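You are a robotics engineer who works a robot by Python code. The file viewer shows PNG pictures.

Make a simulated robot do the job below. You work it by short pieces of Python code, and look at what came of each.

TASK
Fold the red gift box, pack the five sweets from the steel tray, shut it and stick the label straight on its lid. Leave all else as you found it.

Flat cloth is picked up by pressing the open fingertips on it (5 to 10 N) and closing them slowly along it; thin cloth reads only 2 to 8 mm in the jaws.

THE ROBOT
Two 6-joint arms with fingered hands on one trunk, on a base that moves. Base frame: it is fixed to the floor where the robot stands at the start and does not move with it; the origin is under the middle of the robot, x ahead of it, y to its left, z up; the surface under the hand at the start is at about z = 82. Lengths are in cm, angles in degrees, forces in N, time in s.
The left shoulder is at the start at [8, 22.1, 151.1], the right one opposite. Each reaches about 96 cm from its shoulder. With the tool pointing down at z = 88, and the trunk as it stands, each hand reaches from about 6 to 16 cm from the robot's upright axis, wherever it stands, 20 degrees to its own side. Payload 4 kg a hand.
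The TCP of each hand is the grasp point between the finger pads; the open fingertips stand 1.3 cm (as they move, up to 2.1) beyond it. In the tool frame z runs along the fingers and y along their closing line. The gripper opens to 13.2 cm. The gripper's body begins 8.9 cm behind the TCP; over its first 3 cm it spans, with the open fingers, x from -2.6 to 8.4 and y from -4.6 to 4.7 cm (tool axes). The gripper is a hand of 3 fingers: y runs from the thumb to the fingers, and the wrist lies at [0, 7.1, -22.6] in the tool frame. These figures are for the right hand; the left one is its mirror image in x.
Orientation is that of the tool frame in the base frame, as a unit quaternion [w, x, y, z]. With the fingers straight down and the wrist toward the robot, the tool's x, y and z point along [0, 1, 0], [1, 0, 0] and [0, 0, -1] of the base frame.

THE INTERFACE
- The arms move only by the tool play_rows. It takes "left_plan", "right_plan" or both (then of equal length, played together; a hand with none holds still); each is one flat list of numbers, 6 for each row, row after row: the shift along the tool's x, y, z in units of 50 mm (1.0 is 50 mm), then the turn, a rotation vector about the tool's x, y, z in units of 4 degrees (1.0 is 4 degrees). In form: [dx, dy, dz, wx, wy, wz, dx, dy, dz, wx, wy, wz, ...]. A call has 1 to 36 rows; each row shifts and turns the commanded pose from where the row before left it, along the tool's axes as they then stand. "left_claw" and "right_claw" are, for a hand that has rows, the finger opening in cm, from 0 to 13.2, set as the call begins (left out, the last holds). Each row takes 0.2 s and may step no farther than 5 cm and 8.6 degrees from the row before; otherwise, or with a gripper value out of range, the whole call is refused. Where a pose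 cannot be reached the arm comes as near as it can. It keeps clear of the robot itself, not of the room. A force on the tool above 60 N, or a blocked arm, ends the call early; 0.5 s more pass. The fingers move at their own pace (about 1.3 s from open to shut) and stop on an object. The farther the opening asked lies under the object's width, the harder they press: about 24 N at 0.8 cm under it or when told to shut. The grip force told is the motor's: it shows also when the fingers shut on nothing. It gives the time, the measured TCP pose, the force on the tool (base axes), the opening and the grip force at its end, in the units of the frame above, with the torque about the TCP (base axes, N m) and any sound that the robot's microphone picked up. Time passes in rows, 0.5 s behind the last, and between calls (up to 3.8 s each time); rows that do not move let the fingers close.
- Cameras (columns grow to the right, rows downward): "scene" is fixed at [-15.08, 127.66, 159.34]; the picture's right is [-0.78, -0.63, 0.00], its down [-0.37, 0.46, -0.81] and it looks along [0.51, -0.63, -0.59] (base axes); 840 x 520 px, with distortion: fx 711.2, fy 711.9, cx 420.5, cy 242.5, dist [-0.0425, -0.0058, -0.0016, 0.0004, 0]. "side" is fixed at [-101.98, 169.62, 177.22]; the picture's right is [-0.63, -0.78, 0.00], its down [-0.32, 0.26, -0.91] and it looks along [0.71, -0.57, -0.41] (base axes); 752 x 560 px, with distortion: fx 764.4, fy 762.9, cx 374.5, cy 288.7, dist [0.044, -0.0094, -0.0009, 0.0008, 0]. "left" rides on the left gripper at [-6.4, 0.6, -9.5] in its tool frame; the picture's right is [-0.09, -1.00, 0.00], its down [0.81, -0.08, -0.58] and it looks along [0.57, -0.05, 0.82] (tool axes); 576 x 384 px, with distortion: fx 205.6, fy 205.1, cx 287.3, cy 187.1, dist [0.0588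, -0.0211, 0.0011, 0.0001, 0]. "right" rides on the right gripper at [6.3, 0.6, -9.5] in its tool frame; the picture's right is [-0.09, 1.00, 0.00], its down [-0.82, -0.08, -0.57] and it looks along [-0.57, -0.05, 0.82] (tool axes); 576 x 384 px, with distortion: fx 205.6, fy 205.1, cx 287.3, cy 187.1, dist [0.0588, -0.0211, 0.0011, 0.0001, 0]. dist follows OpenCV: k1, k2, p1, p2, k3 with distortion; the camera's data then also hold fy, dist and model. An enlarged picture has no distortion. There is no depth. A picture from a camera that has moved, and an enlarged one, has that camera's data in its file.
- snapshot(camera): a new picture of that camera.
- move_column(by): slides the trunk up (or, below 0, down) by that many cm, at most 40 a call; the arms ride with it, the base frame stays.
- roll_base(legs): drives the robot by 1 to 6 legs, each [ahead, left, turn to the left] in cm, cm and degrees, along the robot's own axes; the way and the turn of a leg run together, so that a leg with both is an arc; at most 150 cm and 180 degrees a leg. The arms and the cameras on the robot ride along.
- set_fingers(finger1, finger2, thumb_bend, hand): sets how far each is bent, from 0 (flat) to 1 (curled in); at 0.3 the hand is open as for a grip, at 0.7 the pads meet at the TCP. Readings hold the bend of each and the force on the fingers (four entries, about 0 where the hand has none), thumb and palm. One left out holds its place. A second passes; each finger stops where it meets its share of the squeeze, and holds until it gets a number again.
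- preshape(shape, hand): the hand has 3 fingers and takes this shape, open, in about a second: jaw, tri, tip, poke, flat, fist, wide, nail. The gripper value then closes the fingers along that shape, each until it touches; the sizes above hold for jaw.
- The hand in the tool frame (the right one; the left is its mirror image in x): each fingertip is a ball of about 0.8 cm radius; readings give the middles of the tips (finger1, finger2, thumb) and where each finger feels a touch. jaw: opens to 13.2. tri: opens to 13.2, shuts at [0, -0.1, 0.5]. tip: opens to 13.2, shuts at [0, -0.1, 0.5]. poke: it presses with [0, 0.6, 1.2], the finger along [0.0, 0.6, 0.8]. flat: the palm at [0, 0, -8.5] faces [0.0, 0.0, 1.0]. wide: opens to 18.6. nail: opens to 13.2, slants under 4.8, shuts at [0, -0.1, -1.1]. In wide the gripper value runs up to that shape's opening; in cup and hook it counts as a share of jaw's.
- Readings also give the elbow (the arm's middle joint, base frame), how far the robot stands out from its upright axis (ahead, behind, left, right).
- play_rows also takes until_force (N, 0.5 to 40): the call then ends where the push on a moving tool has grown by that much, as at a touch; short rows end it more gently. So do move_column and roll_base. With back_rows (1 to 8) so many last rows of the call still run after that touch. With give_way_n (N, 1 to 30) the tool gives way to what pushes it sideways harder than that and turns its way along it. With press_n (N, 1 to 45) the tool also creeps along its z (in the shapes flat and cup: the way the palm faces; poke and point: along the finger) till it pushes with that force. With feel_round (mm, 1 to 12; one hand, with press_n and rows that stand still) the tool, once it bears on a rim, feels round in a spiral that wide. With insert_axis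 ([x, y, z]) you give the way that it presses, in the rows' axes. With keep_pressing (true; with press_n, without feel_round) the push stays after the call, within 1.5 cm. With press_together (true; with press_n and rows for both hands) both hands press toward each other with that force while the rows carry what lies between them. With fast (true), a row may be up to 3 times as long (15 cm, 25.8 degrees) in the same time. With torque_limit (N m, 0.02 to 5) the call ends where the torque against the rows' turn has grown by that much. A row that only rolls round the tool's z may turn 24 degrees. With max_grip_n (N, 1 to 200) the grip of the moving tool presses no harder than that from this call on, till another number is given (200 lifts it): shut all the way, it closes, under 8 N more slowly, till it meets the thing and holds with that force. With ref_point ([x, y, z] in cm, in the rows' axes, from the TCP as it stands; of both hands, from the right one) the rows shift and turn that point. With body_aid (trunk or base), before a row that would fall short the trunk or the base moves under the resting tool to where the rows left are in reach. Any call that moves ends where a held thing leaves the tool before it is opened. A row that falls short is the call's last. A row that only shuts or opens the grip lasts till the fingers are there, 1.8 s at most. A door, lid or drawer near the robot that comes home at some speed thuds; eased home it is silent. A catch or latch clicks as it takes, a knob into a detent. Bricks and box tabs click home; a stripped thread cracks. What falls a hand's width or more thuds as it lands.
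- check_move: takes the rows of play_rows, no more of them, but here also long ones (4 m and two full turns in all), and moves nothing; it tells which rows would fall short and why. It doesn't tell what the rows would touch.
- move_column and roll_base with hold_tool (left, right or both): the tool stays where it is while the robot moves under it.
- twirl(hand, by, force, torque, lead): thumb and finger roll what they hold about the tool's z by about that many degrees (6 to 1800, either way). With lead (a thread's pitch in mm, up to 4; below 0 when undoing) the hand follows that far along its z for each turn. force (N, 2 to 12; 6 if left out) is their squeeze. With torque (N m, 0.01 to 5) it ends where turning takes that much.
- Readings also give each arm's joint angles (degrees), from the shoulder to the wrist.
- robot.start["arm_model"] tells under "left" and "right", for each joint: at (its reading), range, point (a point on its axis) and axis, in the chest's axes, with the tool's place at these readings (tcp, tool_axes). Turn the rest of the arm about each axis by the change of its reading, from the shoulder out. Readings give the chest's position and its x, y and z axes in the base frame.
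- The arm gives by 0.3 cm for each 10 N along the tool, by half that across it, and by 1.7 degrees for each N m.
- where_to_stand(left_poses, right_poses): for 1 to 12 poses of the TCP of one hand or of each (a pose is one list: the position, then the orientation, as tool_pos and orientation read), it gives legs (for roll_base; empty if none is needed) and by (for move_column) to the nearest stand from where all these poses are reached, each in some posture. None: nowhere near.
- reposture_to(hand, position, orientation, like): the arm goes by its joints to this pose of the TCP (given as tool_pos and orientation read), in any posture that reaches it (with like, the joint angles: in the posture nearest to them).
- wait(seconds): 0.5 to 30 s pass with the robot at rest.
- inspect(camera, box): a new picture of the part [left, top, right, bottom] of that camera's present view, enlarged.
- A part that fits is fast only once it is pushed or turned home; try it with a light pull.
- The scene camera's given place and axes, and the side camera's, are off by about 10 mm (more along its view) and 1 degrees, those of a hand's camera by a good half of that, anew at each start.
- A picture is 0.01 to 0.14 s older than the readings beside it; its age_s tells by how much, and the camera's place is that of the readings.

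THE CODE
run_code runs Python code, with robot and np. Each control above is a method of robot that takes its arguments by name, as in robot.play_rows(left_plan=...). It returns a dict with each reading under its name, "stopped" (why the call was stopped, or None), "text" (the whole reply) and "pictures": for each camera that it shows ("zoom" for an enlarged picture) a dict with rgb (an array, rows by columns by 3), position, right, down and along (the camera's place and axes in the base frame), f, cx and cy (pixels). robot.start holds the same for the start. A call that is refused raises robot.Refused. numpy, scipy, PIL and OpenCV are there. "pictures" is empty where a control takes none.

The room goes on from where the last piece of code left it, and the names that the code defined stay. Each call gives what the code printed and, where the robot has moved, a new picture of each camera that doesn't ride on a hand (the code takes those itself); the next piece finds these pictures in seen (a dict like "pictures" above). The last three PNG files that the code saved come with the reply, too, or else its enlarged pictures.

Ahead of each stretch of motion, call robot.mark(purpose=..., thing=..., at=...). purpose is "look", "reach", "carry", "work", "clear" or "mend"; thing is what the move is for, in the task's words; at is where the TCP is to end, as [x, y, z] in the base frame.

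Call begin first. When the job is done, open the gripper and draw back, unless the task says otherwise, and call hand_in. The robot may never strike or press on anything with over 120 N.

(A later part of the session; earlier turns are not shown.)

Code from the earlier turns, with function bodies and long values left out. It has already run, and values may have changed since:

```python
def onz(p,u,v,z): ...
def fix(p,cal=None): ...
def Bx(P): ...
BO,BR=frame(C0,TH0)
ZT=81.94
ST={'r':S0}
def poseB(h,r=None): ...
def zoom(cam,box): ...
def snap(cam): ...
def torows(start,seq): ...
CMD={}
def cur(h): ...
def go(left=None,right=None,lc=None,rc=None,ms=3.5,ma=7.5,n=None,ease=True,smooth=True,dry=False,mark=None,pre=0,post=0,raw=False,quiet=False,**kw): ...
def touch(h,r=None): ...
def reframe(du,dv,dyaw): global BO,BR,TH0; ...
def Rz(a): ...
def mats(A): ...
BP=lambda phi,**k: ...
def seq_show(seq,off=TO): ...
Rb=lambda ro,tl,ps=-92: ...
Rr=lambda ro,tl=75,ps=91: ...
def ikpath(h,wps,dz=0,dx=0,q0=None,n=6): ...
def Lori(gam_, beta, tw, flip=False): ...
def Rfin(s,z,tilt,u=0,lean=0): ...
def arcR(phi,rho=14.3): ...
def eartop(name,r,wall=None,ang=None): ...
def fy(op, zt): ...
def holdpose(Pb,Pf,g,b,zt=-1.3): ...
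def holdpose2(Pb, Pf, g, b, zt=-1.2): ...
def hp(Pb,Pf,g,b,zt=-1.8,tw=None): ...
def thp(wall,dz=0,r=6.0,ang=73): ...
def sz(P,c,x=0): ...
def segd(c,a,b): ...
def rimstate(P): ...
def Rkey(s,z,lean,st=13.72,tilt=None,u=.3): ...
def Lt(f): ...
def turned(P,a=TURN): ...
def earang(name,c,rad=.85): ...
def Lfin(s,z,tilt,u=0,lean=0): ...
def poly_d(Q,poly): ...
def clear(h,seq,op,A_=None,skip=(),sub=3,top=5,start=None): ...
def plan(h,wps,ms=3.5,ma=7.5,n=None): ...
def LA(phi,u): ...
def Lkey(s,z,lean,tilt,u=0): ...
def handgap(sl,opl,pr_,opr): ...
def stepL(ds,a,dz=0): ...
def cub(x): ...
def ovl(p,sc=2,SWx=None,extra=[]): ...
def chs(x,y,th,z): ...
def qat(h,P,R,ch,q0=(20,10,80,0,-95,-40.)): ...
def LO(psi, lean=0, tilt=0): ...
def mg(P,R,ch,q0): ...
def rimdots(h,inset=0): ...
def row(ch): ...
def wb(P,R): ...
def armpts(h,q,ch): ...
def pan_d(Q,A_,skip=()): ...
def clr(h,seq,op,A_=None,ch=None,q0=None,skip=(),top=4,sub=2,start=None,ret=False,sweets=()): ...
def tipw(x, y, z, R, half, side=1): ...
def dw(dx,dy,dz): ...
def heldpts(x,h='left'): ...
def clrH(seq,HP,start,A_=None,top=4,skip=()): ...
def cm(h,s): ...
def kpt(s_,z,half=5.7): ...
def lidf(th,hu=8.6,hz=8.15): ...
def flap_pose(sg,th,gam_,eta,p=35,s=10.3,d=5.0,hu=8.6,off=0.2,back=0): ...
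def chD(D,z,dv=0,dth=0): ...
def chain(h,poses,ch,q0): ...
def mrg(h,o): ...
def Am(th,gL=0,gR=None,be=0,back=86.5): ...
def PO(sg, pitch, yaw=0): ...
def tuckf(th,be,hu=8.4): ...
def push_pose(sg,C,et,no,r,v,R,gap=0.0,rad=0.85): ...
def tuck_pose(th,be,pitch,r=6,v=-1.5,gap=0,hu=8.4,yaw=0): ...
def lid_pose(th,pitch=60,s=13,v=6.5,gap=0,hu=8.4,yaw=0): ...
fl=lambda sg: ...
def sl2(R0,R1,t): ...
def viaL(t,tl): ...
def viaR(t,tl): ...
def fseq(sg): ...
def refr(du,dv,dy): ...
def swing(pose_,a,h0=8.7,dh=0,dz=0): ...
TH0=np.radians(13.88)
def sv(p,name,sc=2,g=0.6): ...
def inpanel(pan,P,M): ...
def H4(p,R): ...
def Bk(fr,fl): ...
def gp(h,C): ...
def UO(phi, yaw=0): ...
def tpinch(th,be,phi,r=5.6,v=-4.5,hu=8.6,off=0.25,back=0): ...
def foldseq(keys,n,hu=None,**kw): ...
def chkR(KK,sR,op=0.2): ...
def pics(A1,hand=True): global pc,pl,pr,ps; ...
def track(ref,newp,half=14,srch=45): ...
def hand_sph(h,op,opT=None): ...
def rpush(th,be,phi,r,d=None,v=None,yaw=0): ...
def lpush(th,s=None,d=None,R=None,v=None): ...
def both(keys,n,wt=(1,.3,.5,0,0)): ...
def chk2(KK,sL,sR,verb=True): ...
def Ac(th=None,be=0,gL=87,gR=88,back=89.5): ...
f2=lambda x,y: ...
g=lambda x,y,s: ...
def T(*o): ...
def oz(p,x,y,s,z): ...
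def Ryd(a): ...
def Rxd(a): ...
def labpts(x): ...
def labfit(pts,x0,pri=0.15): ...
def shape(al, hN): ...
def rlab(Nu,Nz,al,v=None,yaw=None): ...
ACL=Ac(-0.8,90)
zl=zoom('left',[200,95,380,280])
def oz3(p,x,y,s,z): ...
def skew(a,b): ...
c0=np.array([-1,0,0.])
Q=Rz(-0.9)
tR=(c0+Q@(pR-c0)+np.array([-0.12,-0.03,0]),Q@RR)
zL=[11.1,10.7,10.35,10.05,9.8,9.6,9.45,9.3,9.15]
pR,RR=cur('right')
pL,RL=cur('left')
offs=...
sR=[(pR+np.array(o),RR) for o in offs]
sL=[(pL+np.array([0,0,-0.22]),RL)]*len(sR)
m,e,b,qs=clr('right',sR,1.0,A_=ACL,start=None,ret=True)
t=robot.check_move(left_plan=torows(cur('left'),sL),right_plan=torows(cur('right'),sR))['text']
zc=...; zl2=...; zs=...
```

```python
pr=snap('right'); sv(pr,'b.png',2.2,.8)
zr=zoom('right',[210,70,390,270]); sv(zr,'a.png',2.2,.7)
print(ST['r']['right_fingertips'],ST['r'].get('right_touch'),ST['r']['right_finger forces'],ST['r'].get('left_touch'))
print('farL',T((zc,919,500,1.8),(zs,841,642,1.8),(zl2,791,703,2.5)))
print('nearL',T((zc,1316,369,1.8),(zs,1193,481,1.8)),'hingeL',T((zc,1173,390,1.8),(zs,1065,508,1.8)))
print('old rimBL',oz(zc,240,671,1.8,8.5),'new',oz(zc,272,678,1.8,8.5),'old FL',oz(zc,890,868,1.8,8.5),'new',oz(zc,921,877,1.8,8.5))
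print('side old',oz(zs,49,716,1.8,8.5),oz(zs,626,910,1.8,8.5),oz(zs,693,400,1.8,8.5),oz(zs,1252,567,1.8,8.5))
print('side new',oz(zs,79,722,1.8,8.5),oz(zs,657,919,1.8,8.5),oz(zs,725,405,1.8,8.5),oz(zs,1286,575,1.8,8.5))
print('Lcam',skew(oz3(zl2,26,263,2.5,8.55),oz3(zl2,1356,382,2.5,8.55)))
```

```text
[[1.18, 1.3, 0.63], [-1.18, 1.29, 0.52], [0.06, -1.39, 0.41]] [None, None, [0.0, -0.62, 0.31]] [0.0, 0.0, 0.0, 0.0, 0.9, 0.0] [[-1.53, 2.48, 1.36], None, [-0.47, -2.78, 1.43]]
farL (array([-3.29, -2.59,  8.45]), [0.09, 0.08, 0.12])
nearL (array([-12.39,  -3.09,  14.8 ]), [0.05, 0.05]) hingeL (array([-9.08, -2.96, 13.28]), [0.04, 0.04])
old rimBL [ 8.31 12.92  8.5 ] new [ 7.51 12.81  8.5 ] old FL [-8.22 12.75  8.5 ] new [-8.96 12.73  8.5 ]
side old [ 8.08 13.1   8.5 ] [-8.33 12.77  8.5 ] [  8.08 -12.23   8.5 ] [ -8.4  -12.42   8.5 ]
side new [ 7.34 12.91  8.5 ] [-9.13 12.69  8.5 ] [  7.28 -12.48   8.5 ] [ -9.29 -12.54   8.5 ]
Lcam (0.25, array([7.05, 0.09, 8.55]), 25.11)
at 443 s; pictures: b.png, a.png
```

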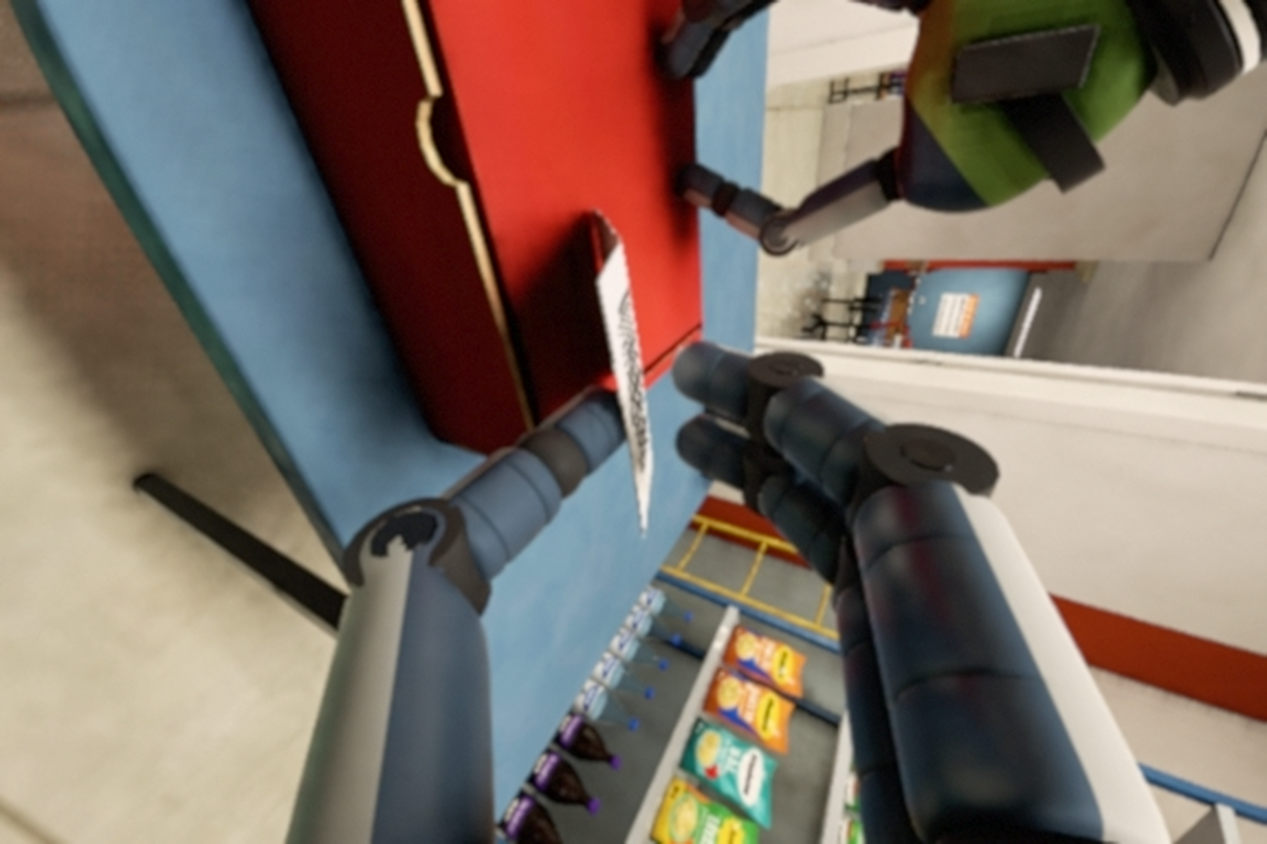

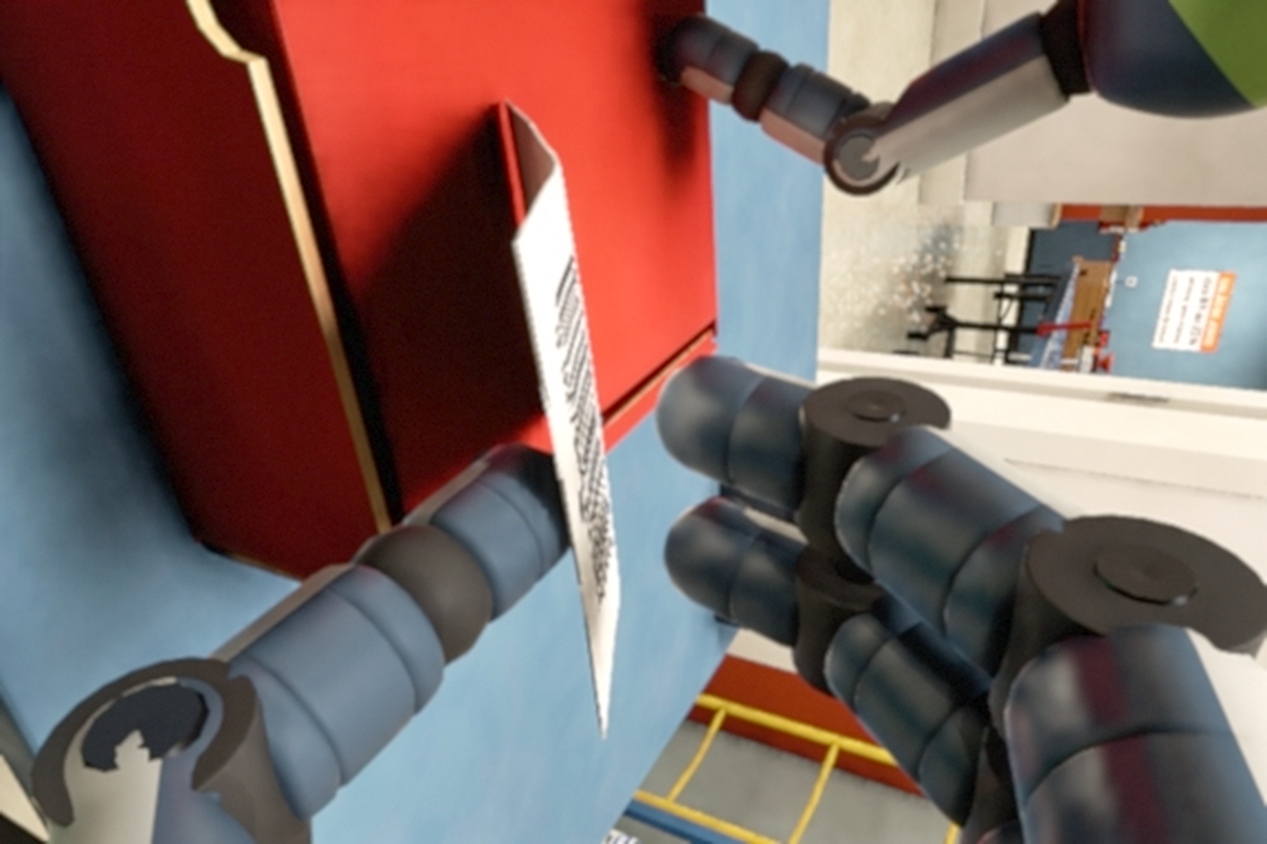

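```python
reframe(-0.82,-0.1,-0.25); print(BO,np.degrees(TH0))
pts={'farL':[(zc,919,500,1.8),(zs,841,642,1.8),(zl2,791,703,2.5),(zr,506,102,2.2)],'farR':[(zc,1023,358,1.8)],
'nearL':[(zc,1316,369,1.8),(zs,1193,481,1.8),(zr,513,241,2.2)],'nearR':[(zr,605,737,2.2)],'hingeL':[(zc,1173,390,1.8),(zs,1065,508,1.8),(zr,556,160,2.2)]}
X3=labfit(pts,[-11.6,-6.7,14.8,1,0,24,42,46]); print({k:v.round(2).tolist() for k,v in labpts(X3).items()})
print('Lcam far edge',skew(oz3(zl2,791,703,2.5,8.45),oz3(zl2,996,712,2.5,8.45)),oz(zl2,791,703,2.5,8.45))
pR,RR=cur('right'); print(pR.round(2),poseB('right')[0].round(2),RR[:,2].round(3),CMD.keys())
print('Lcam lid back',skew(oz3(zl2,26,263,2.5,8.55),oz3(zl2,1356,382,2.5,8.55)),'front',oz(zl2,470,780,2.5,8.05),oz(zl2,782,794,2.5,8.05))
```

```text
[36.76931507 29.67134778 81.94      ] 9.319199657207818
[-11.53  -6.57  14.97   1.05  -1.34  26.01  38.28  41.87] offs [ 0.02 -0.01 -0.   -0.   -0.03  0.    0.21 -0.26] rms 1.06
{'nearL': [-11.6, -2.8, 14.88], 'nearR': [-11.47, -10.35, 15.06], 'hingeL': [-8.18, -2.77, 13.21], 'hingeR': [-8.04, -10.33, 13.39], 'h2L': [-5.19, -2.77, 10.85], 'h2R': [-5.05, -10.33, 11.03], 'farL': [-2.35, -2.78, 8.31], 'farR': [-2.21, -10.34, 8.49]}
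Lcam far edge (1.43, array([-2.54, -5.7 ,  8.45]), 6.22) [-2.62 -2.59  8.45]
[-10.83  -6.37  15.36] [-10.78  -6.61  15.28] [ 0.864  0.055 -0.5  ] dict_keys(['left', 'right'])
Lcam lid back (0.5, array([7.86, 0.22, 8.55]), 25.11) front [-7.99  7.72  8.05] [-7.86 -3.13  8.05]
at 443 s; pictures: none, as the robot has not moved
```

```python
pR,RR=cur('right')
Rlab0=Rz(1.15)@Rxd(-1.1)@Ryd(26); N0=np.array([-11.53,-6.55,14.97])
RH=Rlab0.T@RR; PH=Rlab0.T@(pR-N0)
YAWL=0.45; VLAB=0.1; UFAR=6.0; ZLID=8.3
pre=rlab(UFAR-9.25,ZLID+6.57+0.9,26); print(pre[0].round(2))
for al,hN in ((26,6.5),(32,5.2),(38,4.0),(43,2.62),(45,2.7)):
    P=rlab(-4.4,ZLID+hN,al); print(al,hN,P[0].round(2),end=' '); clr('right',[P],1.0,A_=ACL,top=2)
sR=plan('right',[(pR+np.array([0.6,0.5,1.5]),RR),(pre[0]+np.array([-1.8,-1.4,1.0]),pre[1]),pre],ms=1.5); n=len(sR)
pL,RL=cur('left')
sL=plan('left',[(np.array([4.2,-0.05,17.0]),PO(1,88.5))],n=5); sL=sL+[sL[-1]]*(n-5)
m,e,b,qs=clr('right',sR,1.0,A_=ACL,start=cur('right'),ret=True); print(n,m,e,b)
hg=min(handgap([a],3.4,b_,1.0)[0] for a,b_ in zip(sL,sR)); print(hg,[(s[0].round(1).tolist(),round(a[0][2],1)) for s,a in zip(sR,sL)])
t=robot.check_move(left_plan=torows(cur('left'),sL),right_plan=torows(cur('right'),sR))['text']; print(t[:60])
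if m>3 and e<.1 and b[0][1][0]>0.7 and hg[0]>2 and t.startswith('every row'):
    r=go(left=sL,right=sR,raw=True,post=2,mark=('mend','label','right'))
    pr=snap('right')
    zc=zoom('scene',[440,135,600,265]); sv(zc,'c.png',1.8,.85)
    zs=zoom('side',[390,235,505,320]); sv(zs,'a.png',1.8,.85)
    zl=zoom('left',[90,50,480,310]); sv(zl,'b.png',2.5,.9)
```

```text
[-2.55  0.26 16.16]
26 6.5 [-3.7   0.26 15.19] right 1 marg 22 err 0.0 q [-33, 3, 108, -9, -93, 35] [-33, 3, 108, -9, -93, 35] [('front', (4.2, 'tmid', 0.0)), ('lid', (4.2, 'tmid', 0.0))]
32 5.2 [-3.66  0.26 13.82] right 1 marg 17 err 0.0 q [-31, 6, 105, -5, -98, 34] [-31, 6, 105, -5, -98, 34] [('lid', (3.1, 'tmid', 0.0)), ('front', (3.2, 'tmid', 0.0))]
38 4.0 [-3.64  0.26 12.54] right 1 marg 13 err 0.0 q [-30, 8, 102, -1, -102, 33] [-30, 8, 102, -1, -102, 33] [('lid', (2.1, 'tmid', 0.0)), ('tuck', (2.4, 'tmid', 0.0))]
43 2.62 [-3.62  0.26 11.09] right 1 marg 10 err 0.0 q [-29, 10, 99, 2, -105, 33] [-29, 10, 99, 2, -105, 33] [('lid', (0.9, 'ttip', 0.0)), ('tuck', (1.3, 'tmid', 0.0))]
45 2.7 [-3.61  0.26 11.14] right 1 marg 8 err 0.0 q [-28, 11, 98, 3, -107, 33] [-28, 11, 98, 3, -107, 33] [('lid', (0.9, 'ttip', 0.0)), ('tuck', (1.4, 'tmid', 0.0))]
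10 12.173197027781699 0.006923199536805693 [('front', (5.1, 'tprox', 9.5)), ('lid', (5.1, 'tmid', 9.5)), ('tuck', (5.3, 'tprox', 9.5)), ('inR', (7.7, 'ttip', 0.0))]
(3.0, 'ftip', 'ftip') [([-10.7, -6.2, 16.0], np.float64(10.7)), ([-10.0, -5.6, 16.9], np.float64(12.8)), ([-8.9, -4.8, 17.0], np.float64(15.0)), ([-7.8, -3.9, 17.1], np.float64(16.4)), ([-6.7, -3.0, 17.1], np.float64(17.0)), ([-5.6, -2.1, 17.2], np.float64(17.0)), ([-4.5, -1.3, 17.2], np.float64(17.0)), ([-3.5, -0.4, 16.8], np.float64(17.0)), ([-2.8, 0.0, 16.4], np.float64(17.0)), ([-2.6, 0.3, 16.2], np.float64(17.0))]
every row is in reach
left fingertips at the last pose, as n
t 445.9 stopped None | chest z 142.88 | []
  left [ 4.02  0.13 16.87] z [ 0.03 -0.01 -1.  ] y [-0.    1.   -0.01] F [ 0.  -0.4  0.6] open 3.4 ff [0.0, 0.0, 0.0, 0.0, 0.0, 0.0] q [-16, 35, 73, 39, -95, 110]
     tips [[5.21, 2.64, 16.34], [2.82, 2.55, 16.29], [4.09, -2.49, 16.46]]
  right [-2.48  0.26 16.21] z [ 0.86  0.05 -0.5 ] y [ 0.5  -0.04  0.86] F [ 0.1 -0.   0.4] open 0.78 ff [0.1, 0.1, 0.1, 0.0, 0.7, 0.0] q [-32, 4, 109, -8, -94, 34]
     tips [[-1.31, 1.42, 17.09], [-1.35, -0.94, 16.99], [-2.72, 0.36, 14.77]]
at 446 s; pictures: scene, side, c.png, a.png, b.png
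```

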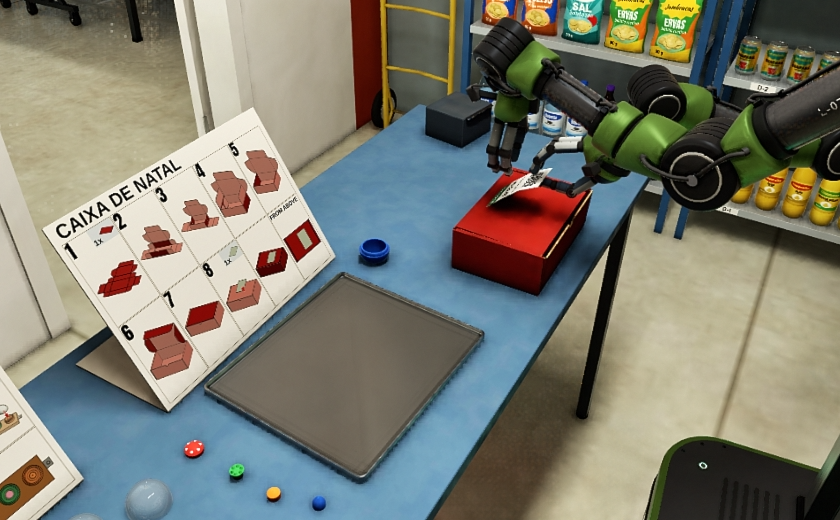

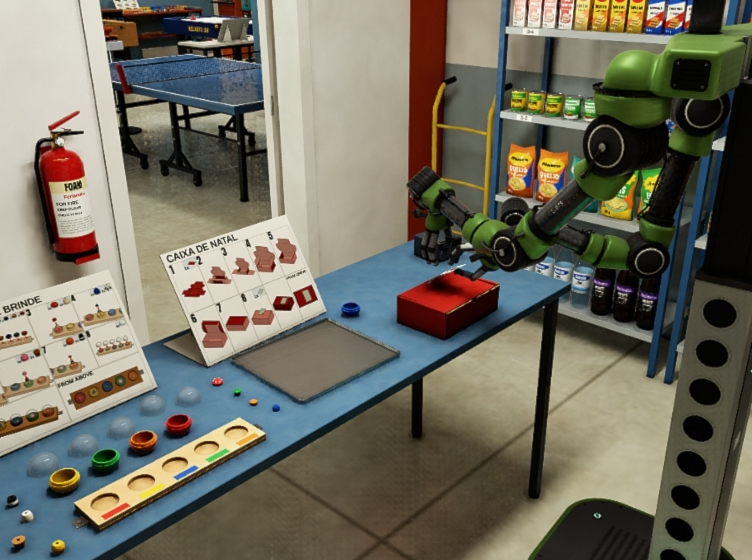

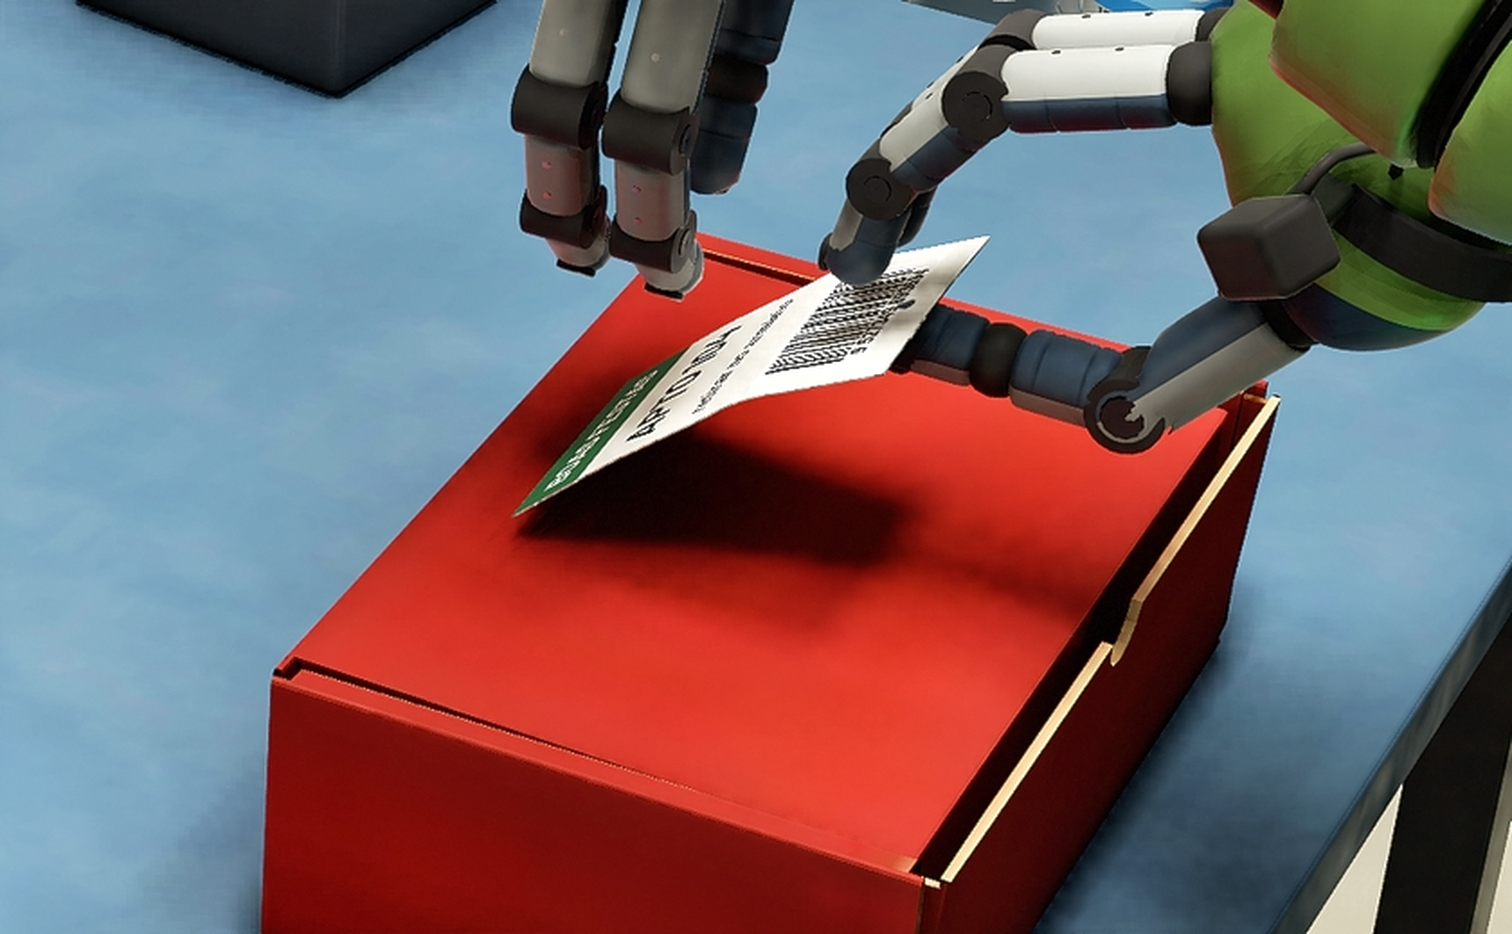

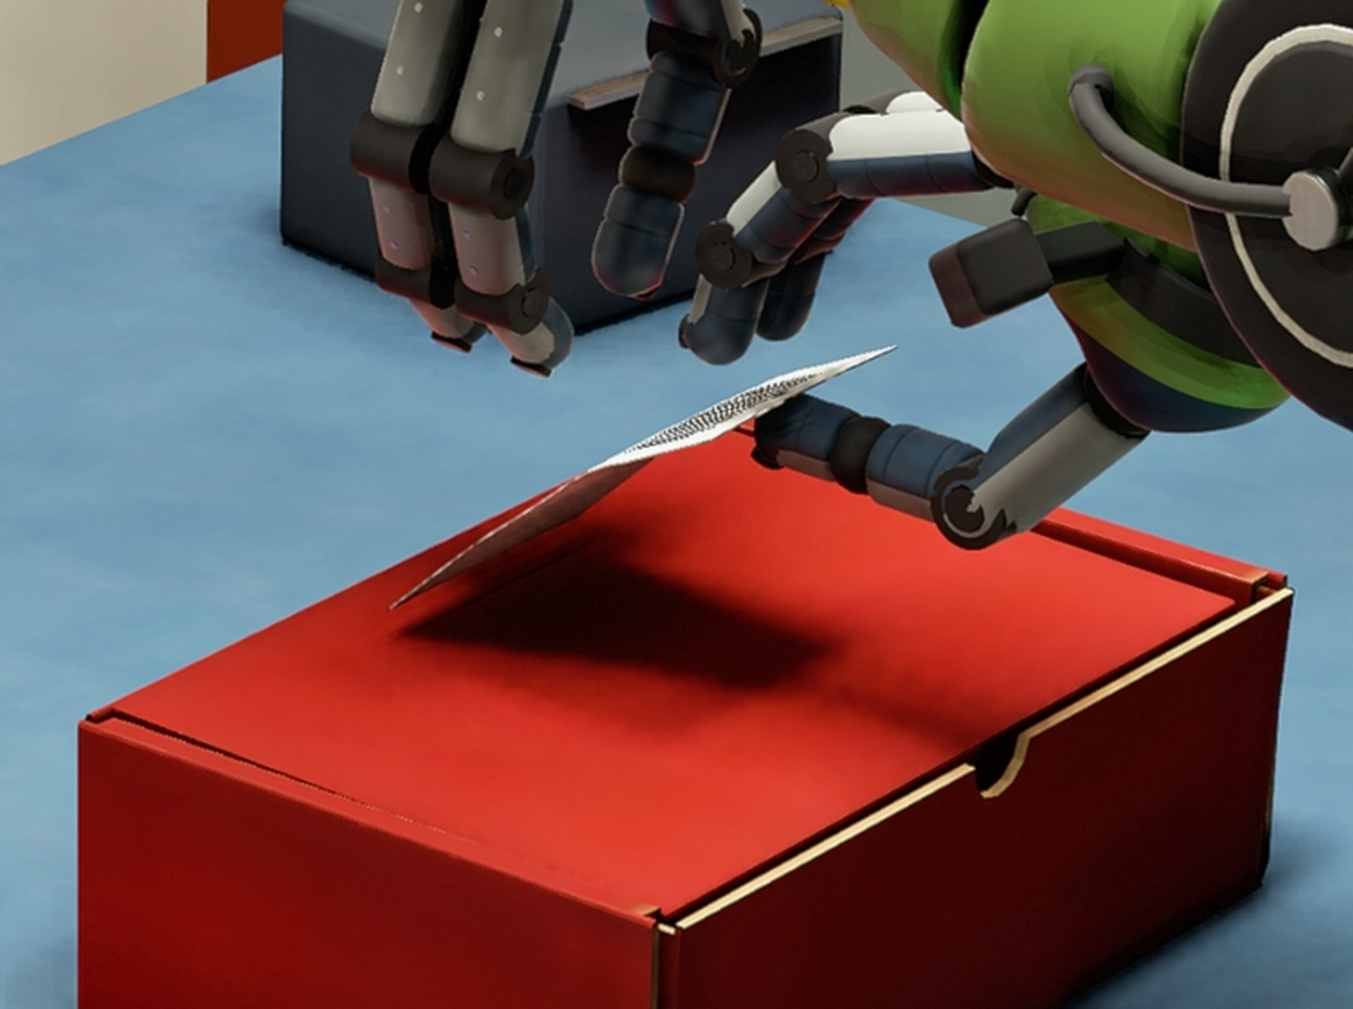

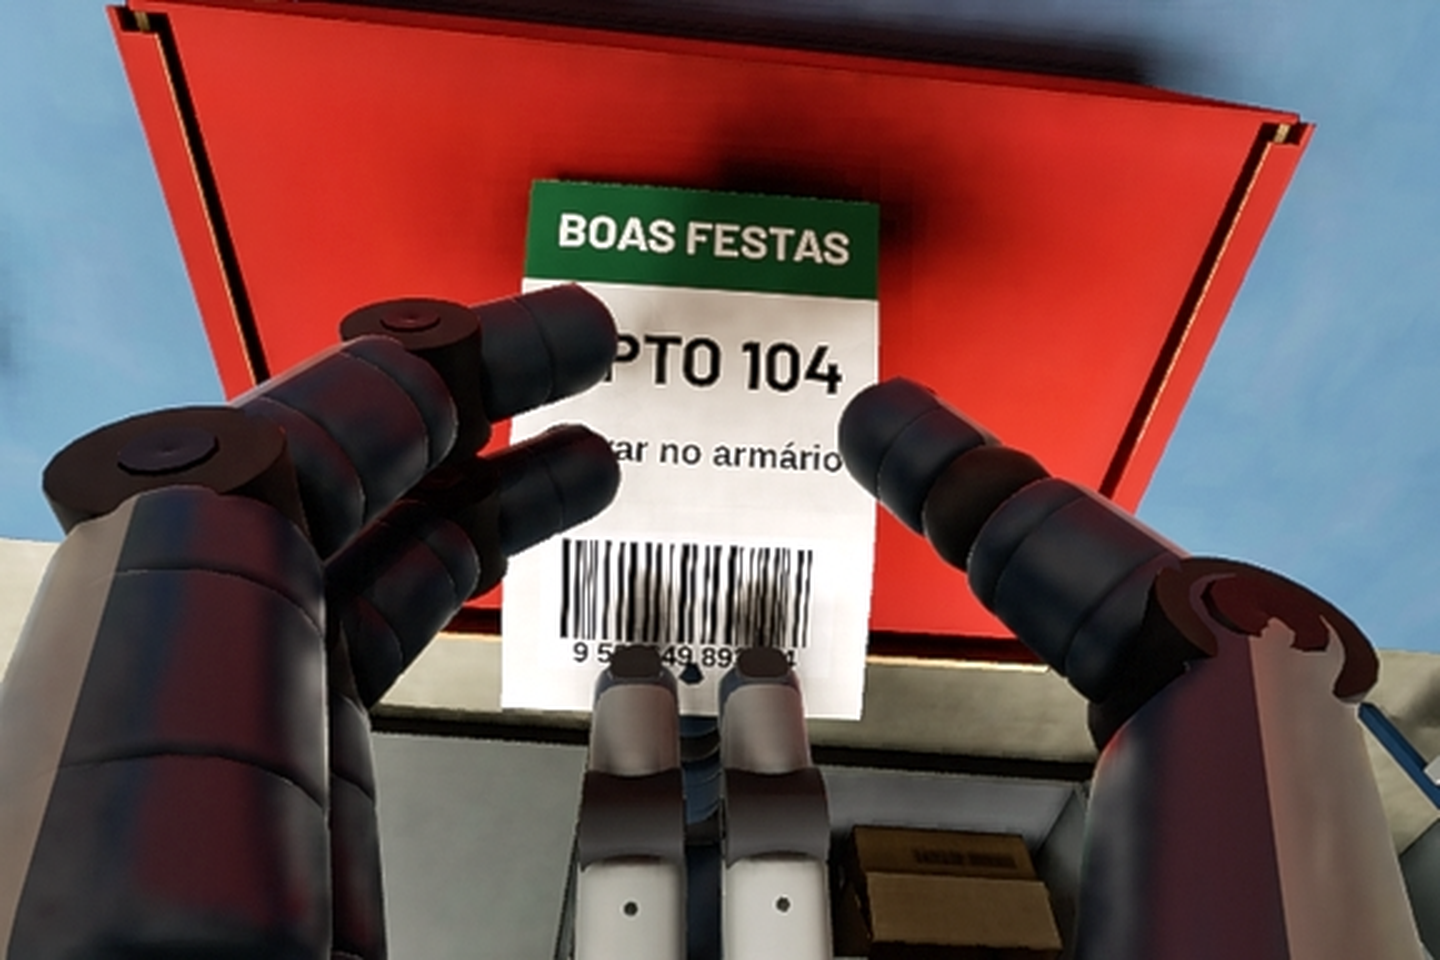

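```python
pts={'farL':[(zc,512,517,1.8),(zs,389,610,1.8),(zl,533,179,2.5)],'farR':[(zc,633,379,1.8),(zs,577,518,1.8),(zl,879,203,2.5)],
'nearL':[(zc,886,374,1.8),(zs,713,440,1.8),(zl,501,707,2.5)],'nearR':[(zc,989,236,1.8),(zs,898,346,1.8),(zl,860,719,2.5)],'hingeL':[(zc,750,398,1.8),(zs,592,468,1.8)]}
X4=labfit(pts,[-3.25,0.1,15.8,0,0,26,42,46]); P4=labpts(X4); print({k:v.round(2).tolist() for k,v in P4.items()})
zf=P4['farL'][2]; zn=P4['nearL'][2]
print('Lcam far',skew(oz3(zl,533,179,2.5,zf),oz3(zl,879,203,2.5,zf)),'near',skew(oz3(zl,501,707,2.5,zn),oz3(zl,860,719,2.5,zn)))
print('Lcam lid back',skew(oz3(zl,108,6,2.5,8.55),oz3(zl,1316,124,2.5,8.55)),'front',skew(oz3(zl,466,606,2.5,8.05),oz3(zl,1015,637,2.5,8.05)))
print('sides',oz(zl,164,12,2.5,8.35),oz(zl,270,380,2.5,8.25),oz(zl,1262,121,2.5,8.35),oz(zl,1098,490,2.5,8.25))
print('scene lid',oz(zc,290,657,1.8,8.3),oz(zc,918,858,1.8,8.05),oz(zc,1227,410,1.8,8.05))
```

```text
[-3.29  0.41 15.85  1.18  0.38 23.59 41.01 45.99] offs [ 0.16  0.07 -0.   -0.19  0.07  0.04] rms 0.88
{'nearL': [-3.37, 4.19, 15.87], 'nearR': [-3.21, -3.37, 15.82], 'hingeL': [0.12, 4.27, 14.35], 'hingeR': [0.28, -3.29, 14.3], 'h2L': [3.0, 4.35, 11.85], 'h2R': [3.15, -3.21, 11.8], 'farL': [5.64, 4.42, 9.11], 'farR': [5.8, -3.14, 9.06]}
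Lcam far (1.47, array([5.53, 0.65, 9.11]), 7.58) near (1.91, array([-3.54,  0.39, 15.87]), 7.62)
Lcam lid back (0.44, array([7.9 , 0.2 , 8.55]), 25.21) front (0.53, array([-7.99, -1.66,  8.05]), 18.2)
sides [ 7.78 11.85  8.35] [-0.38 11.72  8.25] [  7.92 -11.33   8.35] [ -1.81 -11.29   8.25]
scene lid [ 8.42 11.65  8.3 ] [-7.7  11.53  8.05] [ -7.66 -11.31   8.05]
at 446 s; pictures: none, as the robot has not moved
```

```python
pR,RR=cur('right')
Rlab0=Rz(1.45)@Rxd(0.3)@Ryd(23.6); N0=np.array([-3.29,0.40,15.85])
RH=Rlab0.T@RR; PH=Rlab0.T@(pR-N0)
YAWL=0.48; VLAB=0.18; UFAR=5.97; ZLID=8.3
prof=[(23.6,7.25),(23.8,6.8),(25.5,6.3),(28,5.7),(31,5.1),(34,4.5),(37,3.95),(39.7,3.5),(42,3.15),(43.4,2.92),(44,2.8)]
sR=[]
for i,(al,hN) in enumerate(prof):
    b_,hz,gap=shape(al,hN); Nu=UFAR-hz
    if i==0: Nu-=0.05
    sR.append(rlab(Nu,ZLID+hN,al)); print(al,hN,b_,hz,gap,sR[-1][0].round(2))
zL=np.array([16.9,16.7,16.3,15.7,15.0,14.2,13.3,12.5,11.9,11.5,11.3])
sL=[(np.array([4.0,0.05,z_]),PO(1,88.5)) for z_ in zL]
m,e,b,qs=clr('right',sR,1.0,A_=ACL,start=cur('right'),ret=True); print(m,e,b)
m2,e2,b2,qs2=clr('left',sL,3.4,A_=ACL,ret=True); hg=min(handgap([a],3.4,b_,1.0)[0] for a,b_ in zip(sL,sR)); print(m2,e2,b2,hg)
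print([handgap([(np.array([u_,0.05,9.6]),PO(1,88.5))],3.4,sR[-1],1.0) for u_ in (2,1.3,0.6)])
t=robot.check_move(left_plan=torows(cur('left'),sL),right_plan=torows(cur('right'),sR))['text']; print(t[:60])
if min(m,m2)>3 and max(e,e2)<.1 and b[0][1][0]>0.5 and b2[0][1][0]>1 and hg[0]>1.5 and t.startswith('every row'):
    r=go(left=sL,right=sR,raw=True,post=1,mark=('mend','label','right'))
    zc=zoom('scene',[440,135,600,265]); sv(zc,'c.png',1.8,.85)
    zs=zoom('side',[390,235,505,320]); sv(zs,'a.png',1.8,.85)
    zl=zoom('left',[40,30,530,290]); sv(zl,'b.png',2.5,.9)
```

```text
23.6 7.25 [40.7 44.8] 9.08 0.55 [-2.42  0.03 15.86]
23.8 6.8 [40.9 44.9] 9.06 0.08 [-2.35  0.03 15.41]
25.5 6.3 [37.1 38.3] 9.47 0.0 [-2.75  0.03 14.89]
28 5.7 [32.3 29.5] 9.9 0.0 [-3.17  0.03 14.26]
31 5.1 [27.8 20.9] 10.19 0.0 [-3.45  0.03 13.62]
34 4.5 [23.6 12.8] 10.37 0.0 [-3.62  0.03 12.98]
37 3.95 [19.8  5.5] 10.42 0.0 [-3.66  0.03 12.39]
39.7 3.5 [16.3 -0. ] 10.4 0.0 [-3.64  0.03 11.9 ]
42 3.15 [9.1 0. ] 10.4 0.0 [-3.63  0.03 11.52]
43.4 2.92 [4.5 0. ] 10.38 0.0 [-3.61  0.03 11.27]
44 2.8 [2.3 0. ] 10.36 0.0 [-3.59  0.03 11.14]
6.680380714393252 0.009948667541977093 [('lid', (1.0, 'ttip', 10.5)), ('tuck', (1.5, 'tmid', 10.5)), ('front', (1.8, 'tmid', 10.0)), ('base', (8.8, 'ttip', 10.5))]
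19.789671547309595 0.004424214098647834 [('lid', (1.7, 'ftip', 10.0)), ('back', (3.1, 'ftip', 10.0)), ('dustL', (7.9, 'fmid', 10.0)), ('dustR', (8.0, 'tmid', 10.0))] (2.6, 'ftip', 'ftip')
[[(1.4, 'body', 'fprox')], [(1.0, 'body', 'fprox')], [(0.6, 'body', 'fprox')]]
every row is in reach
left fingertips at the last pose, as n
t 448.7 stopped None | chest z 142.88 | []
  left [ 3.95  0.07 11.34] z [ 0.03 -0.   -1.  ] y [-0.  1. -0.] F [-1.3  0.3  0.3] open 3.4 ff [0.1, 0.1, 0.0, 0.1, 0.1, 0.1] q [-16, 33, 67, 39, -89, 105]
     tips [[5.14, 2.58, 10.82], [2.74, 2.49, 10.77], [4.03, -2.55, 10.92]]
  right [-3.66 -0.05 11.27] z [ 0.64  0.03 -0.77] y [ 0.77 -0.05  0.64] F [0.7 0.9 0. ] open 1.0 ff [0.0, 0.0, 0.0, 0.0, 0.7, 0.1] q [-28, 11, 99, 3, -108, 34]
     tips [[-2.24, 1.09, 11.68], [-2.35, -1.27, 11.63], [-4.48, -0.0, 10.09]]
at 449 s; pictures: scene, side, c.png, a.png, b.png
```

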